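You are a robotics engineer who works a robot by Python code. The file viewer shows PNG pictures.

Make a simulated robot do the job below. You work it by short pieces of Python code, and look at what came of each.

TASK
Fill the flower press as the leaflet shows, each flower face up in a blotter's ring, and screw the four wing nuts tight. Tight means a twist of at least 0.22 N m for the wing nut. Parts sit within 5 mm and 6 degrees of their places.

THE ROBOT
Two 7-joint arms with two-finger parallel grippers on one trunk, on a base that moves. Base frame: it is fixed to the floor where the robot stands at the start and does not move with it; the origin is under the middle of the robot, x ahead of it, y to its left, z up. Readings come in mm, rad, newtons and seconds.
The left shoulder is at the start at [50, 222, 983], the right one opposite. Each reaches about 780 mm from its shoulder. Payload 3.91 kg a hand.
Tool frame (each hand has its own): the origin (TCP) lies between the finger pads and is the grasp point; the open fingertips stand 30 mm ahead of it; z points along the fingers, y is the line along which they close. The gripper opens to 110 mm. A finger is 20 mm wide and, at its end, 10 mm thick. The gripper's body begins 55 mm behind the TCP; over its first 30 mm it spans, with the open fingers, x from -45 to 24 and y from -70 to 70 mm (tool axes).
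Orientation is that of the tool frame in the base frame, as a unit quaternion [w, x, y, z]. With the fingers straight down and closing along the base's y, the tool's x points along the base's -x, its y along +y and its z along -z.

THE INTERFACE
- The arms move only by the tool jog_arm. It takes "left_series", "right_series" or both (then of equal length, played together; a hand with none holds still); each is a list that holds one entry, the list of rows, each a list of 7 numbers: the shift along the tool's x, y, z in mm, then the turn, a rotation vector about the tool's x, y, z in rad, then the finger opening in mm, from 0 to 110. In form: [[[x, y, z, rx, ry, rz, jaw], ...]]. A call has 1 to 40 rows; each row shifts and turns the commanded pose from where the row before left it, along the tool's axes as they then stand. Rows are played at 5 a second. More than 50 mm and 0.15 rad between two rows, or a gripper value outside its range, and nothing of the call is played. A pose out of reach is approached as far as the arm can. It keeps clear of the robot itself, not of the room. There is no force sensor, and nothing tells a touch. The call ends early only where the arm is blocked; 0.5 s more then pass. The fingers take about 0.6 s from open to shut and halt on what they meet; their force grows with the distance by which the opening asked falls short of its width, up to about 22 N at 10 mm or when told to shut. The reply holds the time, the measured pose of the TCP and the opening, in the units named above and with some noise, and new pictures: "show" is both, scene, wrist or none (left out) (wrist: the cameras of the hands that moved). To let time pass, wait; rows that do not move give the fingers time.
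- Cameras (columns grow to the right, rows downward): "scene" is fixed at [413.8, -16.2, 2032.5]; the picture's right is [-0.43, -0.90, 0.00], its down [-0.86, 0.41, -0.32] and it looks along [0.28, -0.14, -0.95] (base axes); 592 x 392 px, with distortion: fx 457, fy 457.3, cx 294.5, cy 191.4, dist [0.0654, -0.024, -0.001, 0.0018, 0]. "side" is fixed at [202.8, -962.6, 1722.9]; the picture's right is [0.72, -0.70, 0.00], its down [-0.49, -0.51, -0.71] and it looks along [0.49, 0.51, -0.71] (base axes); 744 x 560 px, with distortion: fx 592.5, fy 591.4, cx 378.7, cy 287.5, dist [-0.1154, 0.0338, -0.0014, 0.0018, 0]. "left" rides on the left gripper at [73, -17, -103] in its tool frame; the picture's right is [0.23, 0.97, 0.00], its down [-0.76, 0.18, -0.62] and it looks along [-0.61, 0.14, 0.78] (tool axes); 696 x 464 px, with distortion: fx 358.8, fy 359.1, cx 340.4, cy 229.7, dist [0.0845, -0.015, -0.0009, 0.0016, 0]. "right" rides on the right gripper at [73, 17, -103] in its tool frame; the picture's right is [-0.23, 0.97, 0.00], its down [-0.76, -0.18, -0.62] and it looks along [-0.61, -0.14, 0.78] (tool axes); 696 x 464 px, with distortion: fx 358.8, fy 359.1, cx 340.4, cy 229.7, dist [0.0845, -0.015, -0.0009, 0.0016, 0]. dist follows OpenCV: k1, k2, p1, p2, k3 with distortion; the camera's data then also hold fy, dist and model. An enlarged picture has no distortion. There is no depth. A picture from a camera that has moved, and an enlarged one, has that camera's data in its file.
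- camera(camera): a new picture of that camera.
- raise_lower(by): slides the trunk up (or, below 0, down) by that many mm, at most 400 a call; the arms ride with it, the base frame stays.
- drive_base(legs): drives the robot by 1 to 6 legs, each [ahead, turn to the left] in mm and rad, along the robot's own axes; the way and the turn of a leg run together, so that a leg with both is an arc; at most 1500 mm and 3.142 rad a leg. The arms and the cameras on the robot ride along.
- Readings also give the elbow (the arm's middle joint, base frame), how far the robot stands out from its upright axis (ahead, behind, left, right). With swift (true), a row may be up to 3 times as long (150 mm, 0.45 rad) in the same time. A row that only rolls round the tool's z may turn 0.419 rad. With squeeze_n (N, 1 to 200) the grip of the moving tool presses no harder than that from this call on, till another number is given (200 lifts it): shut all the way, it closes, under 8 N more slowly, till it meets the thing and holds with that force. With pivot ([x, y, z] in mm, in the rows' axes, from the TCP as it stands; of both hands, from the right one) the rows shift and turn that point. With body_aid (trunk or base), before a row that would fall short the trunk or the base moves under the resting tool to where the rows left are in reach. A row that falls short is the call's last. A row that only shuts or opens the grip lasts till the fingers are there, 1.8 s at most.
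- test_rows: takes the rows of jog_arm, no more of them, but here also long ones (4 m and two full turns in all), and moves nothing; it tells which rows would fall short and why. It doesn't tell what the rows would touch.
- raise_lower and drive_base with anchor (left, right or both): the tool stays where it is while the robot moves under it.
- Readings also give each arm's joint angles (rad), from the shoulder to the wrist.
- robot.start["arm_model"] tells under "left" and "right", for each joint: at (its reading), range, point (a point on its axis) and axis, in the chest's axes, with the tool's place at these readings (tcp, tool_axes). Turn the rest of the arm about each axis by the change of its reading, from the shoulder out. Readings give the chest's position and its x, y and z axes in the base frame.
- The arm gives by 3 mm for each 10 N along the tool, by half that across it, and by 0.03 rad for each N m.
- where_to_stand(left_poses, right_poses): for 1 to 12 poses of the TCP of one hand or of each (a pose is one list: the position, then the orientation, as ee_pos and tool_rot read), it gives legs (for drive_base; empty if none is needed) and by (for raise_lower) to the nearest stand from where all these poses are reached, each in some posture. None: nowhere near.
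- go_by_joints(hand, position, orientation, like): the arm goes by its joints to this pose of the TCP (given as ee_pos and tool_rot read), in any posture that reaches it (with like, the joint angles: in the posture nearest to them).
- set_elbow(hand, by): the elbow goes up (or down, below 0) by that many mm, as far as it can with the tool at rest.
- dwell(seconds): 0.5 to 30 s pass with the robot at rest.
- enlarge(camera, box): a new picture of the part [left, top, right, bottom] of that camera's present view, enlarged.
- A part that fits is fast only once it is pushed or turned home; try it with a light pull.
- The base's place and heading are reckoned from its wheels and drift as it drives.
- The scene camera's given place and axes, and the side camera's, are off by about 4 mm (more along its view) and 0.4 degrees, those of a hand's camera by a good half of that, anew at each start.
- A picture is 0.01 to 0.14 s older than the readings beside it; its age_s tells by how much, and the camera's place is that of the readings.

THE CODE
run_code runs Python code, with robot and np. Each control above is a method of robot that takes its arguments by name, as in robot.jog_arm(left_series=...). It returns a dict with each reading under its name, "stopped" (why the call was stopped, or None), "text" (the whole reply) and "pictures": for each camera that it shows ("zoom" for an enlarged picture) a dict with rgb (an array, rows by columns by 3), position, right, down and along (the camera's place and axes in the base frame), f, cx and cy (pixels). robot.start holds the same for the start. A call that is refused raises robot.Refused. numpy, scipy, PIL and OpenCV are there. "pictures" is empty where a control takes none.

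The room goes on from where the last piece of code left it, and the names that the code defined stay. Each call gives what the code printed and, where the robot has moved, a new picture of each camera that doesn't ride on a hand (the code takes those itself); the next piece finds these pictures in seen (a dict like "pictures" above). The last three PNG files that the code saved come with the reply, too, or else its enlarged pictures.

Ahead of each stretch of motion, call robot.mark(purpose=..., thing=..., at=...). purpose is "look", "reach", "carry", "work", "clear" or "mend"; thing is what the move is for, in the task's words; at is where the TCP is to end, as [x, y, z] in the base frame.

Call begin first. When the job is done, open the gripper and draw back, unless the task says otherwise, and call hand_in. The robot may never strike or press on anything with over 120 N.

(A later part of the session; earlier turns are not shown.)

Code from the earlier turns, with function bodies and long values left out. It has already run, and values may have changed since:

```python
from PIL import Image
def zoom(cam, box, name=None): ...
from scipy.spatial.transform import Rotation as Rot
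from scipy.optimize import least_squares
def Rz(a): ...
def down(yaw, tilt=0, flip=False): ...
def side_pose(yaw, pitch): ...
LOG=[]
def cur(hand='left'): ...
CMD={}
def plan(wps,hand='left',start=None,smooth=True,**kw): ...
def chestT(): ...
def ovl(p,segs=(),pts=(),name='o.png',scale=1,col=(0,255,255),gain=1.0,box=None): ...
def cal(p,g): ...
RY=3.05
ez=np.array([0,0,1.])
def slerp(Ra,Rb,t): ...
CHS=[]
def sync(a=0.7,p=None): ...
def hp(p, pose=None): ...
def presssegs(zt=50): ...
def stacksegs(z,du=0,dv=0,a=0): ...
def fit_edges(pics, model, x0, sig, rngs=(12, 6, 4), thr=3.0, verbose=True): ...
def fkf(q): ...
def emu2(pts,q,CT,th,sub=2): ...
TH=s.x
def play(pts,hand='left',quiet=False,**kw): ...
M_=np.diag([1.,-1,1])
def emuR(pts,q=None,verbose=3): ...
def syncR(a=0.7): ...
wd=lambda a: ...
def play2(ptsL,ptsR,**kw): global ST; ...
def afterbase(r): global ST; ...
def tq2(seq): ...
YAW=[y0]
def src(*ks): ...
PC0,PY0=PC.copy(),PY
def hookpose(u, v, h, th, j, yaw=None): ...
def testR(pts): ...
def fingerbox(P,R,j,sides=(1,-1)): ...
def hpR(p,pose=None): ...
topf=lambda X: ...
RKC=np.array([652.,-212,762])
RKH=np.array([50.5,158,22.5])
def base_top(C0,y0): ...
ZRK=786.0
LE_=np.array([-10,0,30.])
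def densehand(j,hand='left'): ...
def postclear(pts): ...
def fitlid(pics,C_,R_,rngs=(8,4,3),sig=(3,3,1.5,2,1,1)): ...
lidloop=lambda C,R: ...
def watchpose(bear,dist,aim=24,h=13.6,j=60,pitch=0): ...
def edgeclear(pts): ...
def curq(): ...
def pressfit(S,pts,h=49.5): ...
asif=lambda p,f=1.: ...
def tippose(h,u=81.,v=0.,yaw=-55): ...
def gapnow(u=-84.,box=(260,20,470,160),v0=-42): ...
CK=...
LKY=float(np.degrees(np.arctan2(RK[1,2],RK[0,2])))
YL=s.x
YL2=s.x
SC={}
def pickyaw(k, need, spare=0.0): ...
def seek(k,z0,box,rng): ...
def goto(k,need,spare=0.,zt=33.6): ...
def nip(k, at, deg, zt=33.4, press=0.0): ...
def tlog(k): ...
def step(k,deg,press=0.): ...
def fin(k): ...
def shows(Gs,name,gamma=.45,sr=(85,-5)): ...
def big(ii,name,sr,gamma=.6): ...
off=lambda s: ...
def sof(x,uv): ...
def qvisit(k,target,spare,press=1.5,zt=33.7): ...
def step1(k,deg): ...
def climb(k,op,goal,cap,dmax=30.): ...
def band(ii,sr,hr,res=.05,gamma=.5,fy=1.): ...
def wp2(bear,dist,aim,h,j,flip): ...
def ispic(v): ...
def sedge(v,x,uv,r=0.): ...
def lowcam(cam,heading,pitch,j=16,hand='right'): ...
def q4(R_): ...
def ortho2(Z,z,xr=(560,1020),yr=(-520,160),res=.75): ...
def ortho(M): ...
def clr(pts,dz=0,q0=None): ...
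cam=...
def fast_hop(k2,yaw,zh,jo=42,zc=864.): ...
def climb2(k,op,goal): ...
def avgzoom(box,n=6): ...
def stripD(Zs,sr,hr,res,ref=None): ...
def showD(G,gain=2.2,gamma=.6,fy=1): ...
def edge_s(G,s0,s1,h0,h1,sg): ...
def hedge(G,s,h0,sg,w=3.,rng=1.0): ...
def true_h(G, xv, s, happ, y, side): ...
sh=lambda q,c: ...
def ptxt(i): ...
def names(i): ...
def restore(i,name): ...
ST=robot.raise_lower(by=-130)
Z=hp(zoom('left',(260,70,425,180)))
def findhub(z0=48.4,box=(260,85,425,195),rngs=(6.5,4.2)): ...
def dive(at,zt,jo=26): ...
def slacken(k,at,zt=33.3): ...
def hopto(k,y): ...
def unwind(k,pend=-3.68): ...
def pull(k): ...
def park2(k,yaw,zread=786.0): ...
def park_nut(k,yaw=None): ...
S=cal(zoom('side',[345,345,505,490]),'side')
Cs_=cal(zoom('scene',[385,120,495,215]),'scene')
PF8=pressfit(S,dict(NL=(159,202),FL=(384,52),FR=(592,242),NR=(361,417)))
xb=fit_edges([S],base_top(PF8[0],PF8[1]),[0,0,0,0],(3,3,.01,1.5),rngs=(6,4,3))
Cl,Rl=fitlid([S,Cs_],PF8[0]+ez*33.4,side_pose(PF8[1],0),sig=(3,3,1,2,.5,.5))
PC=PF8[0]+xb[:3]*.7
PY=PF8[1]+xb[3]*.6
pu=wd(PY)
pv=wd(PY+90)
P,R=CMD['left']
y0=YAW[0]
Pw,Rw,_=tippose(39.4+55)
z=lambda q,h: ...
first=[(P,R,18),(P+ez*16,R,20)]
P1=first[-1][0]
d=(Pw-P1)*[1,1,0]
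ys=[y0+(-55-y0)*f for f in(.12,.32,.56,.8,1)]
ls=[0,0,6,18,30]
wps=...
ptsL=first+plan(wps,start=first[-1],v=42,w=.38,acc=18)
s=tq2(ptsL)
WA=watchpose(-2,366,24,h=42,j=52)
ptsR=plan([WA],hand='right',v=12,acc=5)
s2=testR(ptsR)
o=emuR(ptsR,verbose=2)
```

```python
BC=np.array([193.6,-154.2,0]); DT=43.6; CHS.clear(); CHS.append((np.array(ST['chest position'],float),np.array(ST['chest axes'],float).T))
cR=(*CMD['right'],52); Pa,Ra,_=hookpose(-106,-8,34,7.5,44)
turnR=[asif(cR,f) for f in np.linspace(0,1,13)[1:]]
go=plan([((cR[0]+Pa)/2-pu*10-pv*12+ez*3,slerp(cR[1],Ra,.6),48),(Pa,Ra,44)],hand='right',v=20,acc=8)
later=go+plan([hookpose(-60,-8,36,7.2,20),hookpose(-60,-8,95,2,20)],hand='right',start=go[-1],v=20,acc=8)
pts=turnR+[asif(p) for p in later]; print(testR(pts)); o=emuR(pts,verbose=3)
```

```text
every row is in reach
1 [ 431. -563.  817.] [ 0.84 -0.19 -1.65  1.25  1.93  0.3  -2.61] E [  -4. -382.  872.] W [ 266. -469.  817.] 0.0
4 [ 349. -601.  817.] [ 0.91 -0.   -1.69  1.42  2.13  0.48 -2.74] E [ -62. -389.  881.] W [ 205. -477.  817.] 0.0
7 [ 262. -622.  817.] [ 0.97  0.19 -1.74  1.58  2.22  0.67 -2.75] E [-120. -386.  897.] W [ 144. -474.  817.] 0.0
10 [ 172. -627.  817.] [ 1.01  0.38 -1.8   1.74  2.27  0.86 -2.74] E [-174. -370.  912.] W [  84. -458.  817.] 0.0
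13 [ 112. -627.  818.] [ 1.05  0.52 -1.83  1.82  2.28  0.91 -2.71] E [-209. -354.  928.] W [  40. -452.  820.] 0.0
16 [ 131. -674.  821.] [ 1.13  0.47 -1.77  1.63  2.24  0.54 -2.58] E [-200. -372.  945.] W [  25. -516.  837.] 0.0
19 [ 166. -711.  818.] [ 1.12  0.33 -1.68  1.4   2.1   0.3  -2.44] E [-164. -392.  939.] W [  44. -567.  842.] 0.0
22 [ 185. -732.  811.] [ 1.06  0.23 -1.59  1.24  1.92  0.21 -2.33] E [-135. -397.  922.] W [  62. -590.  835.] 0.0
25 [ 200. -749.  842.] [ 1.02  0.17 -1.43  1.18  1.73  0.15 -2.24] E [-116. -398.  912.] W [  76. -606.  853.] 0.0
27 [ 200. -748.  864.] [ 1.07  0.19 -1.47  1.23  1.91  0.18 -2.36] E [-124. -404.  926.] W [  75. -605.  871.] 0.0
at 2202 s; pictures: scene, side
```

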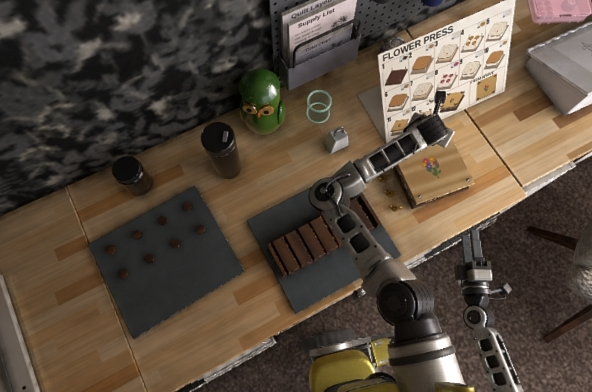

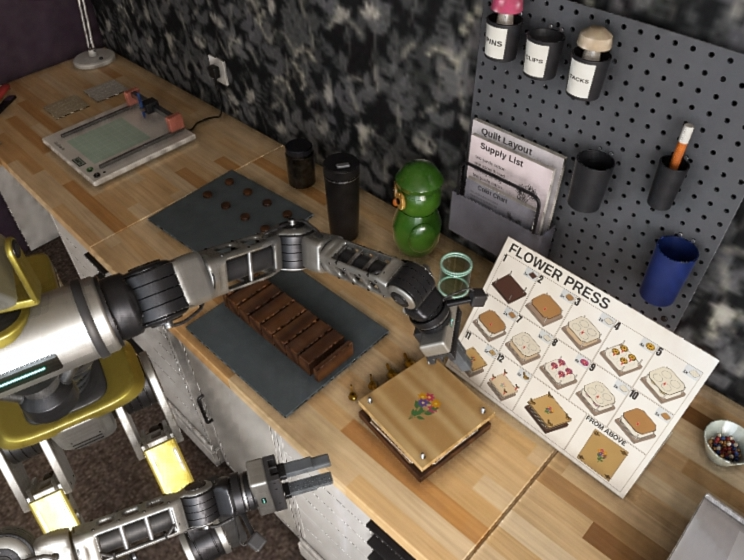

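```python
c,Rb=chestT(); Rb=ortho(Rb)
def fkR(q): p,r,_,_=fkf(np.array(q,float)); return c+Rb@M_@p,Rb@M_@r@M_
q0=np.array(ST['right_joint angles']); like=np.array([0.6,-0.29,-1.37,1.17,-0.45,0.0,-0.62]); Pt,Rt=CMD['right']
f=lambda q:np.r_[(fkR(q)[0]-Pt),300*Rot.from_matrix(fkR(q)[1]@Rt.T).as_rotvec(),(q-like)*1.]
q1=least_squares(f,like).x; print(q1.round(2),(fkR(q0)[0]-Pt).round(1))
for t in np.linspace(0,1,7):
    P_,R_=fkR(q0+(q1-q0)*t); print((P_-Pt).round(),np.degrees(Rot.from_matrix(R_@Rt.T).as_rotvec()).round(),edgeclear([(P_,R_,52)]))
```

```text
[ 0.58 -0.27 -1.36  1.19 -0.44 -0.01 -0.61] [ 1.9  1.  -2.1]
[ 2.  1. -2.] [-0. -0. -0.] [40.3]
[ 9. 13. 10.] [-1. -3.  4.] [51.6]
[13. 23. 15.] [-1. -4.  6.] [55.6]
[14. 26. 14.] [-1. -4.  8.] [54.3]
[13. 23. 10.] [-1. -2.  7.] [50.0]
[ 8. 14.  4.] [-0. -1.  4.] [45.9]
[ 0. -0. -0.] [-0. -0.  0.] [42.7]
at 2202 s; pictures: none, as the robot has not moved
```

```python
Pt,Rt=CMD['right']; PL0=cur()[0]
ST=robot.go_by_joints(hand='right',position=[float(v) for v in Pt],orientation=q4(Rt),like=[float(v) for v in q1]); print(ST['stopped'],ST['time_s'],ST['right_joint angles'],cur('right')[0]-Pt,cur()[0]-PL0)
assert abs(ST['right_joint angles'][4])<1.2
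PL,RL=CMD['left']; PRb,RRb=CMD['right']
r=robot.drive_base(legs=[[0,0.755]],anchor='both'); afterbase(r); print(r['right_joint angles'],r['left_elbow'],r['right_elbow'])
print(CMD['left'][0]-PL,CMD['right'][0]-PRb)
sync(1.0)
for i in range(2): syncR(.5)
Lf=hp(cam('left')); ovl(Lf,presssegs(49.5)[:4]+lidloop(Cl+ez*1.0,Rl),name='a.png',scale=1.4)
Rr=hpR(cam('right')); ovl(Rr,presssegs(49.5)+lidloop(Cl+ez*1.0,Rl),name='b.png',scale=1.4,gain=1.2)
```

```text
None 2204.9 [0.572, -0.272, -1.354, 1.18, -0.23, 0.0, -0.838] [ 0.03 -0.09  0.8 ] [-0.3 -0.3  0.3]
None 2210.8 [194.8, -153.1, -1.173] [194.1, -155.6, 1069.6] [776.4, -585.0, 885.3] [456.5, -548.5, 816.9] [-1.169, 2.389, 0.782, 1.267, 1.66, -0.778, -2.407] 0.1
[0.232, 0.15, -0.843, 1.716, -0.431, -0.243, -0.881] [680.5, -239.4, 1146.3] [11.3, -372.2, 784.8]
[ 1.63 -1.95  1.72] [-0.07 -1.09 -0.3 ]
sync [0.32 0.44 0.03] [-0.17 -0.04  0.01]
syncR [-0.41  0.2   0.31] [-0.01  0.03 -0.03]
syncR [-0.2   0.1   0.15] [-0.01  0.01 -0.02]
at 2211 s; pictures: scene, side, a.png, b.png
```

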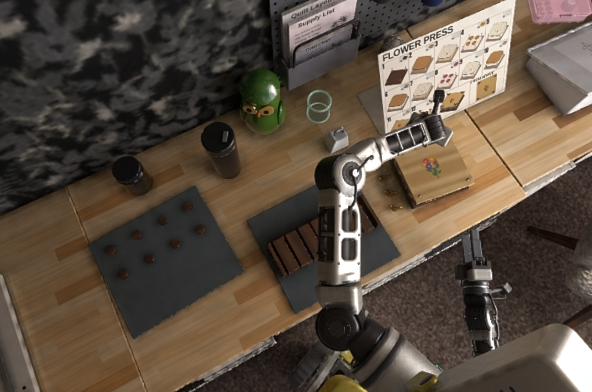

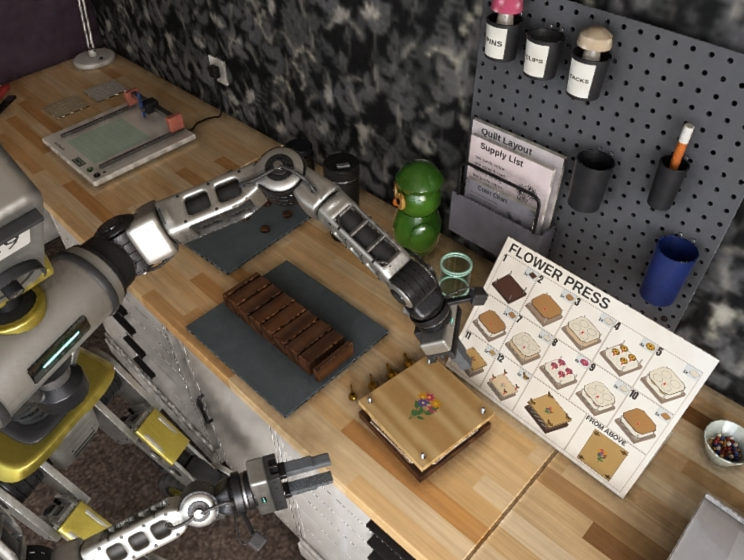

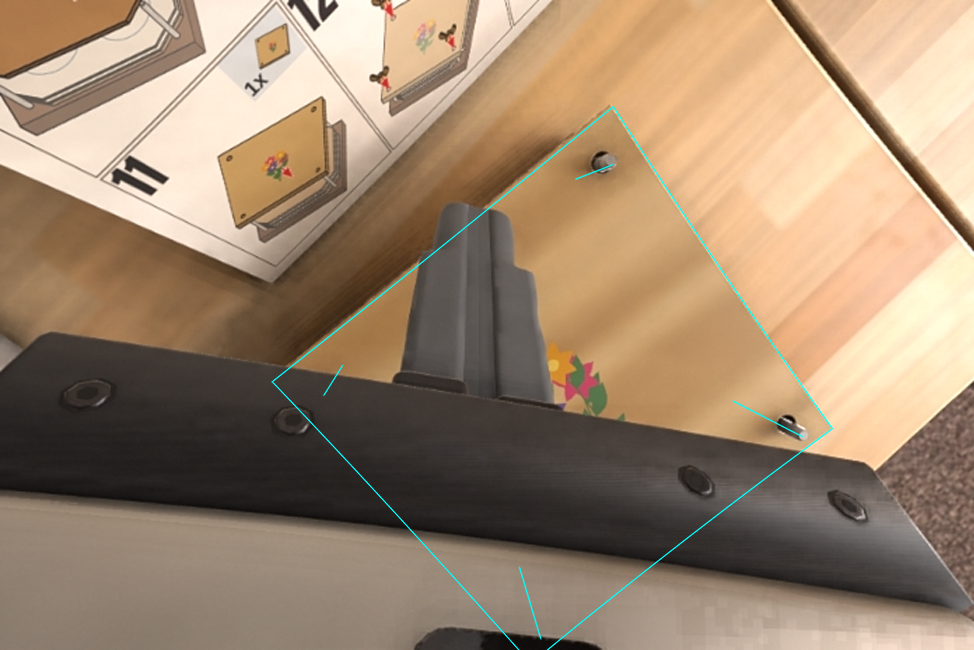

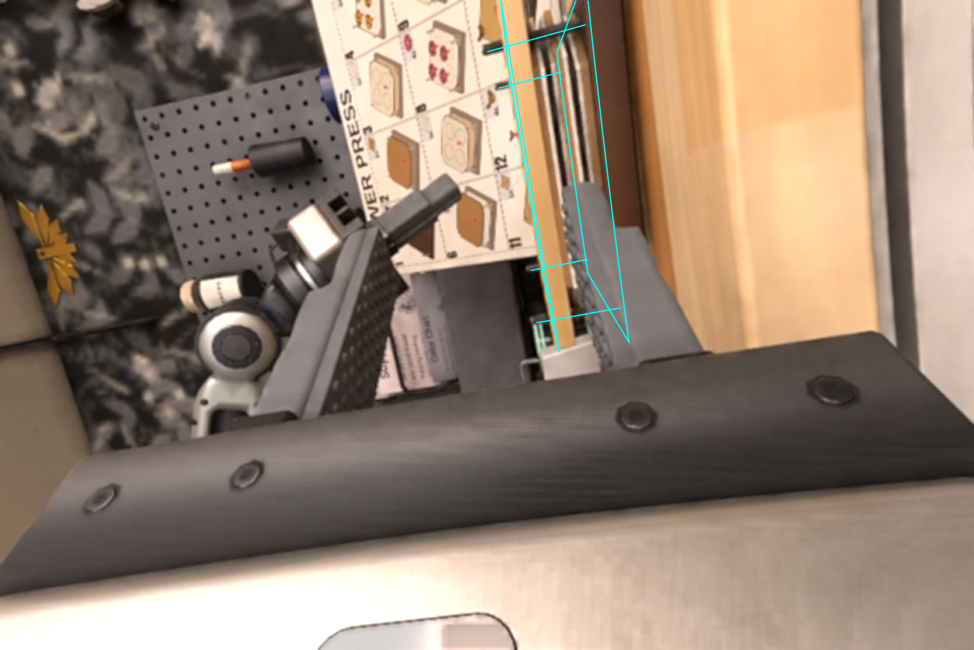

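```python
print(r['text'][:260])
for h,(P_,R_),r_ in LOG:
    if h=='left' and 1440<r_['time_s']<1730: print(r_['time_s'],P_.round(),np.round(r_['left_joint angles'],2),np.round(r_['left_elbow']),r_['robot x, y, heading'][2])
```

```text
time_s: 2210.8
left_ee_pos: [776.4, -585.0, 885.3]
left_tool_rot: [0.116, 0.858, -0.445, 0.228]
left_opening: 0.1
left_joint angles: [-1.169, 2.389, 0.782, 1.267, 1.66, -0.778, -2.407]
left_elbow: [680.5, -239.4, 1146.3]
right_ee_pos: [456.5, -548.5, 816.9]
ri
1442.0 [ 621. -647.  844.] [ 0.35  1.36 -0.26  1.52  1.38 -1.66  2.85] [ 670. -365. 1011.] -1.81
1450.0 [ 621. -647.  845.] [ 0.35  1.37 -0.27  1.53  1.38 -1.66  2.85] [ 672. -368. 1012.] -1.81
1450.6 [ 621. -647.  848.] [ 0.36  1.37 -0.26  1.53  1.38 -1.66  2.85] [ 670. -364. 1018.] -1.81
1453.3 [ 641. -435.  784.] [ 0.46  2.14 -1.34  2.14  1.68 -0.65  2.84] [ 667. -257. 1202.] -1.81
1467.3 [ 777. -587.  826.] [ 1.14  0.52 -0.96  1.01  0.83 -1.2  -2.68] [ 653. -228.  970.] -1.031
1468.3 [ 777. -587.  824.] [ 1.14  0.52 -0.96  1.01  0.83 -1.19 -2.68] [ 653. -228.  970.] -1.031
1470.7 [ 777. -587.  821.] [ 1.14  0.52 -0.96  1.01  0.83 -1.19 -2.68] [ 652. -231.  969.] -1.032
1477.2 [ 777. -587.  826.] [ 1.14  0.52 -0.96  1.01  0.83 -1.2  -2.68] [ 650. -228.  972.] -1.032
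1511.4 [ 771. -587.  805.] [ 1.1   0.51 -0.97  1.01  0.81 -1.16 -2.66] [ 647. -226.  964.] -1.031
1543.8 [ 591. -571.  793.] [ 0.98  0.47 -1.1   1.57  0.6  -1.43 -2.14] [ 635. -224.  927.] -1.032
1551.2 [ 599. -572.  791.] [ 0.97  0.48 -1.1   1.56  0.61 -1.42 -2.15] [ 635. -224.  926.] -1.031
1557.6 [ 653. -605.  797.] [ 1.06  0.39 -1.07  1.26  0.6  -1.39 -2.15] [ 622. -252.  940.] -1.032
1562.7 [ 654. -604.  797.] [ 1.06  0.39 -1.07  1.27  0.6  -1.39 -2.15] [ 622. -251.  941.] -1.032
1565.6 [ 656. -606.  797.] [ 1.06  0.38 -1.07  1.25  0.6  -1.38 -2.16] [ 623. -254.  944.] -1.032
1567.7 [ 656. -606.  797.] [ 1.06  0.38 -1.07  1.25  0.6  -1.38 -2.16] [ 623. -254.  944.] -1.032
1573.2 [ 713. -598.  797.] [ 1.09  0.42 -1.04  1.13  0.61 -1.33 -2.2 ] [ 630. -249.  950.] -1.032
1575.6 [ 713. -598.  797.] [ 1.09  0.42 -1.04  1.13  0.61 -1.33 -2.2 ] [ 630. -249.  950.] -1.032
1578.3 [ 728. -619.  797.] [ 1.14  0.34 -1.04  0.93  0.63 -1.26 -2.28] [ 617. -272.  960.] -1.032
1580.1 [ 728. -619.  797.] [ 1.14  0.34 -1.04  0.92  0.62 -1.26 -2.28] [ 617. -272.  960.] -1.032
1584.4 [ 714. -546.  797.] [ 1.01  0.54 -1.02  1.36  0.57 -1.48 -1.98] [ 648. -210.  937.] -1.032
1587.8 [ 714. -546.  798.] [ 1.01  0.54 -1.02  1.36  0.57 -1.48 -1.98] [ 647. -210.  945.] -1.032
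1590.8 [ 734. -548.  798.] [ 1.03  0.55 -1.01  1.3   0.59 -1.44 -2.03] [ 651. -214.  945.] -1.032
1593.7 [ 733. -549.  798.] [ 1.03  0.54 -1.01  1.3   0.58 -1.44 -2.03] [ 652. -212.  944.] -1.032
1598.6 [ 664. -540.  797.] [ 0.96  0.58 -1.04  1.56  0.59 -1.49 -2.01] [ 649. -198.  930.] -1.032
1601.5 [ 664. -540.  797.] [ 0.96  0.58 -1.04  1.56  0.59 -1.49 -2.01] [ 649. -198.  930.] -1.032
1604.2 [ 663. -539.  797.] [ 0.96  0.58 -1.04  1.56  0.59 -1.49 -2.01] [ 648. -196.  936.] -1.032
1606.9 [ 663. -539.  797.] [ 0.96  0.58 -1.04  1.56  0.59 -1.49 -2.01] [ 648. -196.  936.] -1.032
1609.3 [ 735. -535.  925.] [ 1.2   0.65 -0.92  1.46  0.78 -1.63 -2.25] [ 676. -203.  995.] -1.032
1650.6 [ 733. -569.  808.] [ 1.03  0.62 -0.96  1.26  0.88 -1.19 -2.75] [ 661. -193.  951.] -1.032
1652.1 [ 736. -546.  809.] [ 1.    0.7  -0.95  1.36  0.9  -1.2  -2.74] [ 670. -173.  949.] -1.032
1652.6 [ 736. -546.  809.] [ 1.    0.7  -0.95  1.36  0.9  -1.2  -2.74] [ 670. -173.  949.] -1.032
1654.6 [ 714. -620.  809.] [ 1.13  0.39 -1.01  1.03  0.74 -1.23 -2.54] [ 629. -258.  958.] -1.032
1657.1 [ 715. -617.  809.] [ 1.12  0.41 -1.01  1.04  0.74 -1.23 -2.54] [ 629. -254.  958.] -1.032
1658.3 [ 725. -612.  809.] [ 1.12  0.42 -1.    1.04  0.75 -1.22 -2.56] [ 633. -246.  961.] -1.032
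1659.5 [ 725. -612.  809.] [ 1.12  0.43 -1.    1.04  0.75 -1.22 -2.56] [ 637. -253.  958.] -1.032
1661.7 [ 672. -567.  809.] [ 1.    0.62 -1.    1.46  0.82 -1.26 -2.61] [ 659. -193.  940.] -1.032
1663.3 [ 672. -567.  810.] [ 1.    0.62 -1.    1.46  0.83 -1.26 -2.62] [ 657. -194.  943.] -1.032
1664.8 [ 667. -540.  810.] [ 0.95  0.7  -0.98  1.59  0.83 -1.28 -2.57] [ 666. -165.  941.] -1.032
1665.7 [ 666. -539.  810.] [ 0.95  0.7  -0.98  1.6   0.83 -1.28 -2.56] [ 669. -164.  940.] -1.032
1667.6 [ 660. -612.  809.] [ 1.07  0.43 -1.03  1.25  0.72 -1.29 -2.47] [ 634. -244.  948.] -1.032
1668.8 [ 660. -612.  809.] [ 1.07  0.43 -1.03  1.25  0.72 -1.29 -2.47] [ 631. -243.  945.] -1.032
1669.5 [ 659. -609.  809.] [ 1.07  0.44 -1.03  1.28  0.72 -1.3  -2.46] [ 634. -237.  944.] -1.032
1670.3 [ 659. -609.  809.] [ 1.07  0.44 -1.03  1.27  0.72 -1.3  -2.46] [ 631. -241.  944.] -1.032
at 2211 s; pictures: none, as the robot has not moved
```

```python
c,Rb=chestT(); Rb=ortho(Rb)
def fkL(q): p,r,pp,_=fkf(np.array(q,float)); return c+Rb@p,Rb@r,c+Rb@pp[3]
q0=np.array(ST['left_joint angles']); Pt,Rt=CMD['left']
for like in([1.1,0.65,-0.92,1.3,0.85,-1.35,-2.55],[0.7,1.2,-0.7,1.3,1.1,-1.3,-2.55],[0.3,1.6,-0.5,1.3,1.3,-1.1,-2.5]):
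    f=lambda q:np.r_[(fkL(q)[0]-Pt),300*Rot.from_matrix(fkL(q)[1]@Rt.T).as_rotvec(),(q-np.array(like))*1.]
    q1=least_squares(f,like).x; print(q1.round(2),fkL(q1)[2].round())
    for t in np.linspace(0,1,7):
        P_,R_,E_=fkL(q0+(q1-q0)*t); X=P_+densehand(0)@R_.T; print('   ',(P_-Pt).round(),np.degrees(Rot.from_matrix(R_@Rt.T).as_rotvec()).round(),'over posts',round(X[:,2].min()-PC[2]-49.5),'max x',X[:,0].max().round(),E_.round())
```

```text
[ 1.13  0.78 -0.87  1.26  0.89 -1.37 -2.61] [ 681. -229.  987.]
    [-1.  0.  0.] [-0.  0.  0.] over posts 47 max x 832.0 [ 680. -238. 1145.]
    [155. 138.  90.] [ -1. -10.  17.] over posts 137 max x 964.0 [ 697. -137. 1173.]
    [222. 279.  87.] [ -1. -10.  31.] over posts 134 max x 1029.0 [ 701.  -52. 1142.]
    [220. 334.   9.] [ 0. -2. 36.] over posts 55 max x 1044.0 [ 700.  -18. 1072.]
    [173. 275. -69.] [ 1.  7. 31.] over posts -23 max x 1017.0 [ 700.  -47. 1001.]
    [ 97. 141. -78.] [ 1.  9. 17.] over posts -33 max x 949.0 [ 697. -128.  965.]
    [-0. -0. -0.] [-0. -0.  0.] over posts 47 max x 832.0 [ 681. -229.  987.]
[ 1.11  0.77 -0.83  1.26  0.86 -1.39 -2.63] [ 679. -230.  983.]
    [-1.  0.  0.] [-0.  0.  0.] over posts 47 max x 832.0 [ 680. -238. 1145.]
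    [155. 138.  90.] [ -1. -11.  17.] over posts 137 max x 963.0 [ 697. -136. 1172.]
    [222. 278.  87.] [ -1. -10.  31.] over posts 134 max x 1029.0 [ 701.  -52. 1141.]
    [220. 334.   9.] [ 0. -2. 36.] over posts 56 max x 1044.0 [ 700.  -18. 1071.]
    [174. 276. -68.] [ 1.  7. 31.] over posts -22 max x 1017.0 [700. -47. 998.]
    [ 98. 142. -78.] [ 1.  9. 17.] over posts -33 max x 949.0 [ 696. -128.  962.]
    [-0.  0. -0.] [-0.  0. -0.] over posts 47 max x 832.0 [ 679. -230.  983.]
[ 1.1   0.76 -0.81  1.26  0.85 -1.39 -2.63] [ 678. -231.  980.]
    [-1.  0.  0.] [-0.  0.  0.] over posts 47 max x 832.0 [ 680. -238. 1145.]
    [155. 138.  90.] [ -1. -11.  17.] over posts 137 max x 963.0 [ 698. -136. 1172.]
    [222. 278.  87.] [ -1. -10.  31.] over posts 134 max x 1029.0 [ 701.  -52. 1140.]
    [220. 334.  10.] [ 1. -2. 36.] over posts 56 max x 1044.0 [ 700.  -18. 1070.]
    [174. 277. -68.] [ 2.  6. 31.] over posts -22 max x 1018.0 [699. -47. 997.]
    [ 98. 143. -78.] [ 2.  8. 17.] over posts -33 max x 950.0 [ 695. -129.  960.]
    [-0.  0. -0.] [-0.  0. -0.] over posts 47 max x 832.0 [ 678. -231.  980.]
at 2211 s; pictures: none, as the robot has not moved
```

```python
P,R=CMD['left']; res=[]
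for mid in [(760,-380,900),(760,-300,900),(720,-330,900),(680,-330,890),(640,-380,890),(640,-300,890),(780,-250,890),(700,-250,890),(760,-200,880)]:
    a=plan([(np.array(mid,float),R,0)],v=36,acc=10); b=plan([(P+ez*5,R,0)],start=a[-1],v=30,acc=10); o=emu2(a+b,*curq(),TH)
    print(mid,len(a),len(b),'mid',o[len(a)-1][0].round(2),o[len(a)-1][1].round(),'end',o[-1][0].round(2),'err',round(max(x[3] for x in o),1))
print(c+Rb@[50,222.2,0],c+Rb@[50,222.2+290,0])
```

```text
(760, -380, 900) 9 9 mid [-0.1   1.92 -0.15  2.03  1.37 -0.81 -2.29] [ 689.  -33. 1165.] end [-1.07  2.48  0.57  1.26  1.85 -0.68 -2.45] err 0.0
(760, -300, 900) 11 12 mid [ 0.25  2.18 -0.71  2.18  1.47 -0.5  -2.39] [ 640.    5. 1229.] end [-1.07  2.48  0.57  1.26  1.85 -0.68 -2.45] err 0.6
(720, -330, 900) 10 11 mid [ 0.17  2.12 -0.52  2.27  1.3  -0.64 -2.12] [ 655.   -8. 1216.] end [-1.07  2.48  0.57  1.26  1.84 -0.68 -2.45] err 0.1
(680, -330, 890) 11 12 mid [ 0.12  2.1  -0.47  2.4   1.12 -0.71 -1.89] [ 659.  -14. 1214.] end [-1.07  2.47  0.57  1.26  1.84 -0.68 -2.45] err 0.1
(640, -380, 890) 10 11 mid [-0.34  1.99  0.12  2.39  1.1  -0.95 -1.73] [ 691.  -65. 1180.] end [-1.07  2.47  0.58  1.26  1.84 -0.68 -2.45] err 0.0
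(640, -300, 890) 12 13 mid [ 0.23  2.18 -0.59  2.51  0.99 -0.71 -1.72] [ 641.    1. 1230.] end [-1.07  2.47  0.58  1.26  1.84 -0.68 -2.45] err 33.0
(780, -250, 890) 12 14 mid [ 0.33  2.26 -0.95  2.16  1.65 -0.35 -2.67] [ 621.   21. 1241.] end [ 0.99  0.63 -0.51  1.26  0.65 -1.51 -2.75] err 69.7
(700, -250, 890) 13 14 mid [ 0.34  2.36 -0.94  2.46  1.1  -0.36 -2.03] [ 600.   22. 1263.] end [-1.07  2.48  0.57  1.26  1.84 -0.68 -2.45] err 14.3
(760, -200, 880) 14 15 mid [ 0.4   2.37 -1.17  2.25  1.69 -0.2  -2.8 ] [ 593.   37. 1258.] end [ 1.02  0.68 -0.6   1.26  0.71 -1.48 -2.71] err 0.1
[ 418.25 -115.22 1069.61] [ 685.41   -2.41 1069.63]
at 2211 s; pictures: none, as the robot has not moved
```

```python
def ik(Pt,Rt,like,w=1.): return least_squares(lambda q:np.r_[(fkL(q)[0]-Pt),300*Rot.from_matrix(fkL(q)[1]@Rt.T).as_rotvec(),(q-np.array(like))*w],like).x
for mid,end in [((740,-370,930),(765,-570,915)),((740,-330,930),(765,-570,915)),((740,-330,930),(750,-480,925)),((740,-370,930),(750,-470,925))]:
    a=plan([(np.array(mid,float),R,0)],v=36,acc=10); o=emu2(a,*curq(),TH); qa=o[-1][0]; qe=ik(np.array(end,float),R,[1.0,.85,-.8,1.4,.9,-1.4,-2.55]); print(mid,qa.round(2),'->',end,qe.round(2))
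    out=[]
    for t in np.linspace(0,1,7):
        P_,R_,E_=fkL(qa+(qe-qa)*t); X=P_+densehand(0)@R_.T; out.append((P_.round().tolist(),round(float(X[:,0].max())),round(float(X[:,2].min()))))
    print('    ',out)
```

```text
(740, -370, 930) [ 0.16  1.86 -0.24  2.12  1.38 -0.98 -2.3 ] -> (765, -570, 915) [ 1.13  0.81 -0.8   1.38  0.88 -1.48 -2.59]
     [([740.0, -370.0, 930.0], 796, 899), ([779.0, -379.0, 926.0], 836, 895), ([803.0, -396.0, 913.0], 863, 882), ([813.0, -427.0, 900.0], 875, 868), ([809.0, -469.0, 892.0], 873, 860), ([792.0, -518.0, 896.0], 854, 864), ([765.0, -570.0, 915.0], 821, 884)]
(740, -330, 930) [ 0.34  2.07 -0.55  2.2   1.47 -0.77 -2.34] -> (765, -570, 915) [ 1.13  0.81 -0.8   1.38  0.88 -1.48 -2.59]
     [([740.0, -330.0, 930.0], 796, 899), ([777.0, -352.0, 927.0], 831, 897), ([803.0, -380.0, 918.0], 858, 887), ([816.0, -417.0, 907.0], 872, 876), ([814.0, -464.0, 900.0], 872, 869), ([797.0, -516.0, 901.0], 855, 870), ([765.0, -570.0, 915.0], 821, 884)]
(740, -330, 930) [ 0.34  2.07 -0.55  2.2   1.47 -0.77 -2.34] -> (750, -480, 925) [ 0.96  1.11 -0.71  1.78  1.03 -1.51 -2.46]
     [([740.0, -330.0, 930.0], 796, 899), ([757.0, -343.0, 926.0], 812, 895), ([768.0, -361.0, 921.0], 824, 890), ([774.0, -385.0, 916.0], 830, 885), ([773.0, -413.0, 914.0], 830, 883), ([765.0, -445.0, 916.0], 822, 885), ([750.0, -480.0, 925.0], 806, 894)]
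(740, -370, 930) [ 0.16  1.86 -0.24  2.12  1.38 -0.98 -2.3 ] -> (750, -470, 925) [ 0.94  1.15 -0.71  1.81  1.05 -1.49 -2.45]
     [([740.0, -370.0, 930.0], 796, 899), ([757.0, -372.0, 927.0], 814, 896), ([768.0, -379.0, 922.0], 826, 890), ([772.0, -394.0, 916.0], 831, 885), ([770.0, -415.0, 914.0], 830, 883), ([762.0, -441.0, 916.0], 821, 885), ([750.0, -470.0, 925.0], 806, 894)]
at 2211 s; pictures: none, as the robot has not moved
```

```python
a=plan([(np.array([740.,-370,930]),R,0)],v=36,acc=10); assert 'every' in tq2(a)
Pe=np.array([750.,-470,925]); robot.mark(purpose='mend',thing='lid',at=[float(v) for v in tippose(37)[0]])
play(a); c,Rb=chestT(); Rb=ortho(Rb); qa=np.array(ST['left_joint angles']); qe=ik(Pe,R,[.95,1.13,-.72,1.8,1.05,-1.5,-2.45])
dev=max(np.linalg.norm(fkL(qa+(qe-qa)*t)[0]-(CMD['left'][0]+(Pe-CMD['left'][0])*t)) for t in np.linspace(0,1,9)); print(qe.round(2),dev); assert dev<70
ST=robot.go_by_joints(hand='left',position=[float(v) for v in Pe],orientation=q4(R),like=[float(v) for v in qe]); print(ST['stopped'],ST['time_s'],ST['left_joint angles'],ST['left_elbow'],cur()[0]-Pe)
assert ST['left_joint angles'][0]>.4 and ST['left_joint angles'][1]<1.5
r=robot.drive_base(legs=[[0,0.142]],anchor='both'); afterbase(r); print(r['right_joint angles'],r['left_elbow'],r['right_elbow'])
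sync(1.0)
for i in range(2): syncR(.5)
Lf=hp(cam('left')); ovl(Lf,presssegs(49.5)[:4]+lidloop(Cl+ez*1.0,Rl),name='a.png',scale=1.4)
Rr=hpR(cam('right')); ovl(Rr,presssegs(49.5)+lidloop(Cl+ez*1.0,Rl),name='b.png',scale=1.4,gain=1.2)
```

```text
t=2213.0 P [ 738.7 -369.5  927.9] dP [-1.3  0.5 -2.1] dR [-0.19 -0.18 -0.07] jaw 0.1 q [-0.27  1.45  0.43  2.13  1.21 -1.38 -2.42] elb [ 697.   -8. 1036.] chest z 1069.3
[ 0.94  1.16 -0.71  1.81  1.05 -1.49 -2.45] 27.623194401140502
None 2215.9 [0.925, 1.15, -0.696, 1.813, 1.042, -1.497, -2.449] [708.8, -119.3, 1004.2] [-0.8  0.2  0.3]
None 2217.9 [194.2, -154.2, -1.033] [193.7, -156.4, 1072.2] [750.4, -470.4, 924.9] [457.0, -548.2, 816.9] [1.054, 0.89, -0.782, 1.681, 0.956, -1.543, -2.524] 0.1
[0.113, 0.211, -0.707, 1.82, -0.482, -0.26, -0.867] [694.2, -122.7, 988.3] [13.8, -380.3, 785.3]
sync [-0.05  0.43  0.02] [ 0.02 -0.06  0.02]
syncR [-0.5   0.22  0.22] [ 0.08 -0.01 -0.01]
syncR [-0.25  0.11  0.11] [ 0.04 -0.   -0.01]
at 2218 s; pictures: scene, side, a.png, b.png
```

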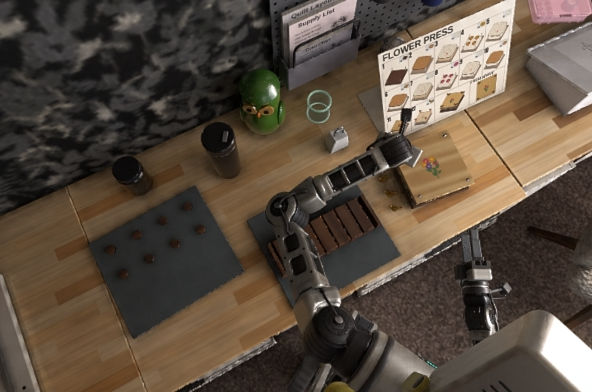

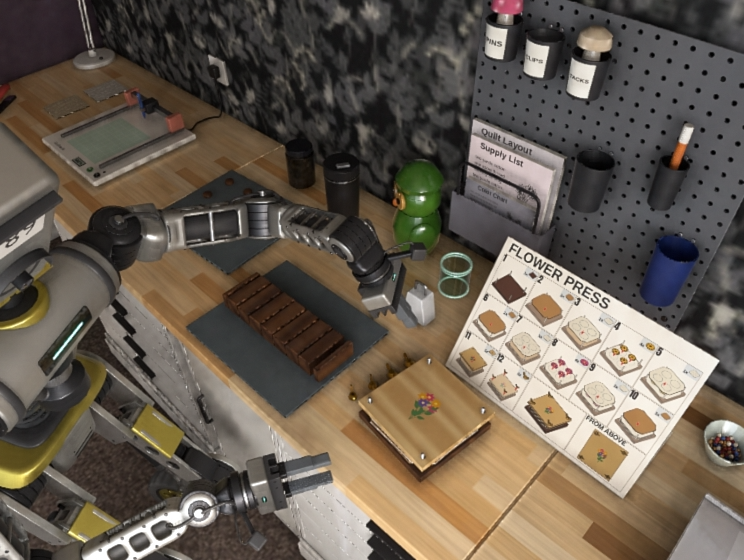

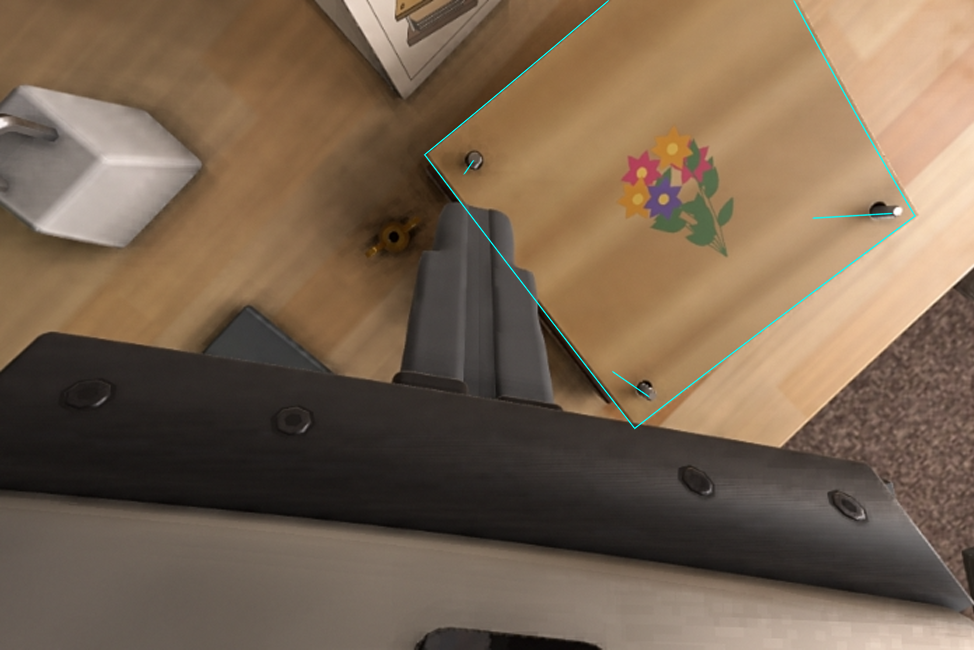

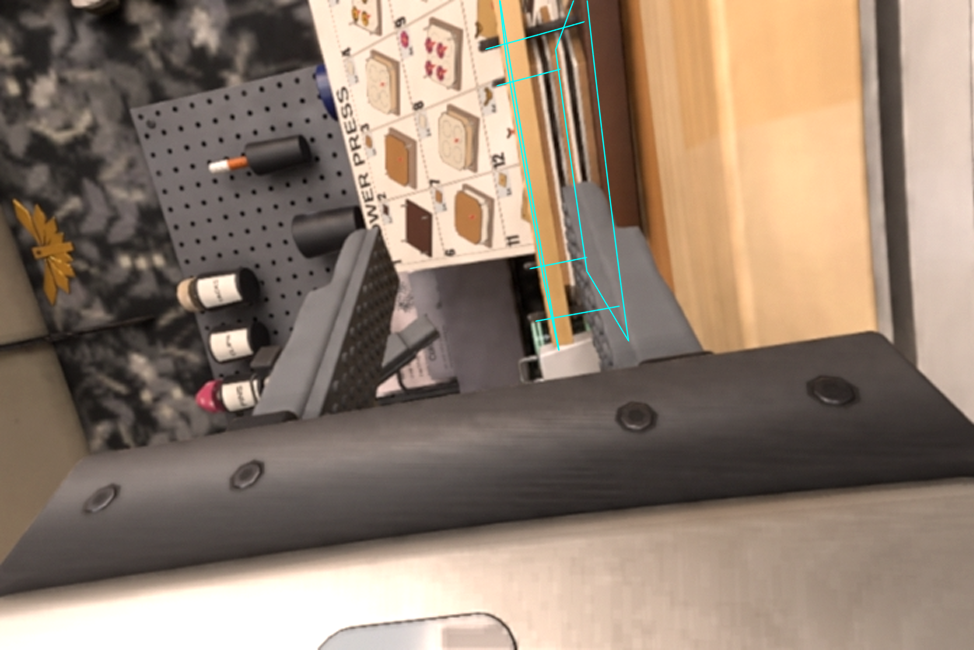

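```python
LW=hp(zoom('left',(290,0,680,320))); C2_,R2_=fitlid([LW],Cl+ez*1.0,Rl,rngs=(14,7,4),sig=(3,3,1,1,.3,.3)); dL=Rz(-PY)@(C2_-Cl-ez*1.0); print('lid as the left hand sees it',dL.round(1))
P,R=CMD['right']; Pa,Ra,_=hookpose(-106,-8,34,7.5,44)
ptsR=plan([((P+Pa)/2-pu*10-pv*12+ez*3,slerp(R,Ra,.6),48),(Pa,Ra,44)],hand='right',v=34,acc=10)
PL,RL=CMD['left']; Tp=tippose(39.4+5,83.5,1)
ptsL=plan([(Tp[0]+ez*48+(PL-Tp[0])*[.22,.22,0],Tp[1],0),(Tp[0]+ez*16,Tp[1],0),Tp],v=24,acc=6); print(len(ptsR),len(ptsL),testR(ptsR),tq2(ptsL),edgeclear(ptsR),postclear(ptsL))
assert np.abs(dL[:2]-[2.5,1]).max()<2.2 and 'every' in testR(ptsR) and 'every' in tq2(ptsL)
play2(ptsL,ptsR)
P,R=CMD['right']; Z=hpR(zoom('right',(280,20,520,180))); ovl(Z,fingerbox(P,R,44)+lidloop(Cl+ez*1.0,Rl)+stacksegs(17.6,1.2,0,1.8)+stacksegs(21.4,-1.7,-.7,.4),name='a.png',scale=1.4,gain=1.3)
S=cal(zoom('side',[345,345,505,490]),'side'); ovl(S,fingerbox(P,R,44)+fingerbox(*CMD['left'],0),name='b.png',scale=1.3)
print(gapnow()[0])
```

```text
fit [-0.56 -1.26  0.54  0.06 -0.37  0.11] n [161] med 0.48
lid [ 697.97 -582.95  791.77] yaw -5.15 tilt 0.29 roll 0.25
lid as the left hand sees it [-0.4 -1.3  0.5]
7 10 every row is in reach every row is in reach [42.5, 43.0, 42.0, 34.7, 20.0, 15.8, 15.7] 51.8
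Traceback (most recent call last):
  File "code623", line 6, in <module>
    assert np.abs(dL[:2]-[2.5,1]).max()<2.2 and 'every' in testR(ptsR) and 'every' in tq2(ptsL)
           ^^^^^^^^^^^^^^^^^^^^^^^^^^^^^^^^^^^^^^^^^^^^^^^^^^^^^^^^^^^^^^^^^^^^^^^^^^^^^^^^^^^^
AssertionError
at 2218 s; pictures: scene, side, 3112_zoom.png
```

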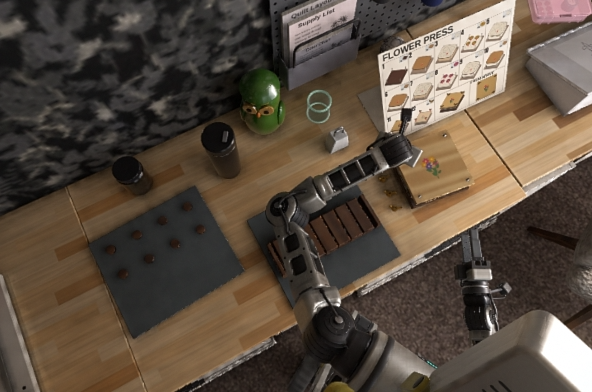

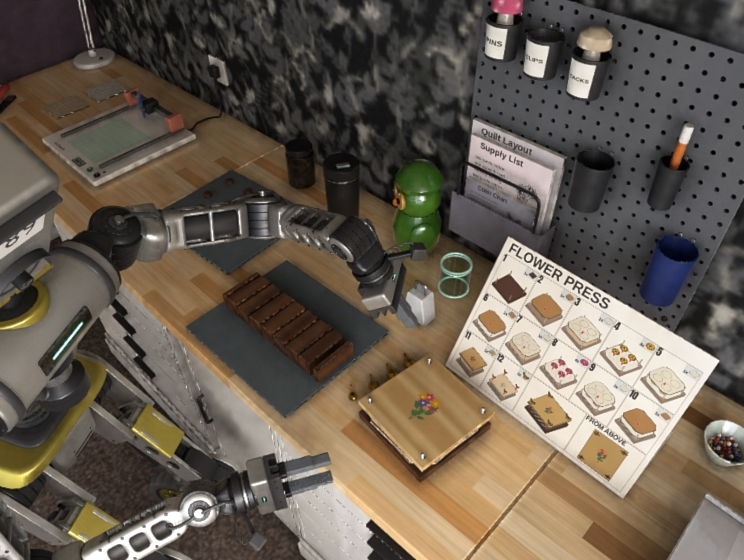

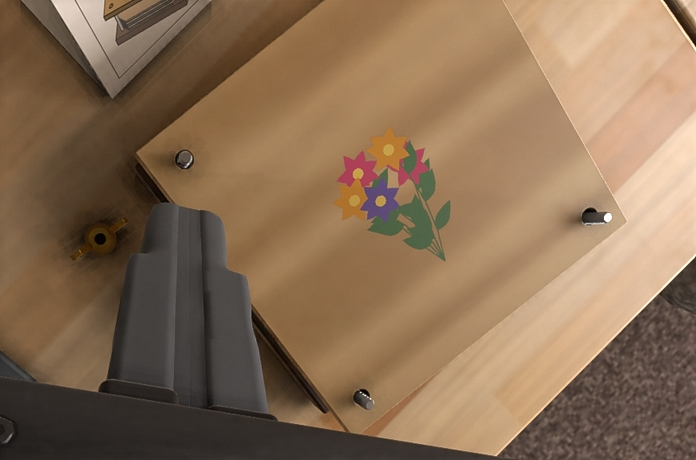

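```python
TU,TV=81.8,-1.
Tp=tippose(39.4+5,TU,TV)
ptsL=plan([(Tp[0]+ez*48+(PL-Tp[0])*[.22,.22,0],Tp[1],0),(Tp[0]+ez*16,Tp[1],0),Tp],v=24,acc=6); assert 'every' in tq2(ptsL)
play2(ptsL,ptsR)
P,R=CMD['right']; Z=hpR(zoom('right',(280,20,520,180))); ovl(Z,fingerbox(P,R,44)+lidloop(Cl+ez*1.0,Rl)+stacksegs(17.6,1.2,0,1.8)+stacksegs(21.4,-1.7,-.7,.4),name='a.png',scale=1.4,gain=1.3)
S=cal(zoom('side',[345,345,505,490]),'side'); ovl(S,fingerbox(P,R,44)+fingerbox(*CMD['left'],0),name='b.png',scale=1.3)
print(gapnow()[0]); Lz=hp(cam('left')); ovl(Lz,presssegs(49.5)[:4]+lidloop(Cl+ez*1.0,Rl),name='c.png',scale=1.2)
```

```text
left 2220.4 [ 775.6 -582.3  833.6] [0.13 1.82 0.02] [0.17 0.03 0.19] 0.1 [1.126, 0.508, -0.909, 1.035, 0.794, -1.241, -2.693]
right 2220.4 [ 565.1 -576.7  818.6] [ 0.37 -0.57  0.67] [-0.15 -0.03 -0.34] 45.5 [0.824, 0.264, -1.241, 1.349, 0.024, -0.084, -0.737]
[(39.9, 38.25), (24.3, 22.05), (19.6, 17.65), (13.05, 10.85), (7.85, 5.85)]
at 2220 s; pictures: scene, side, a.png, b.png, c.png
```

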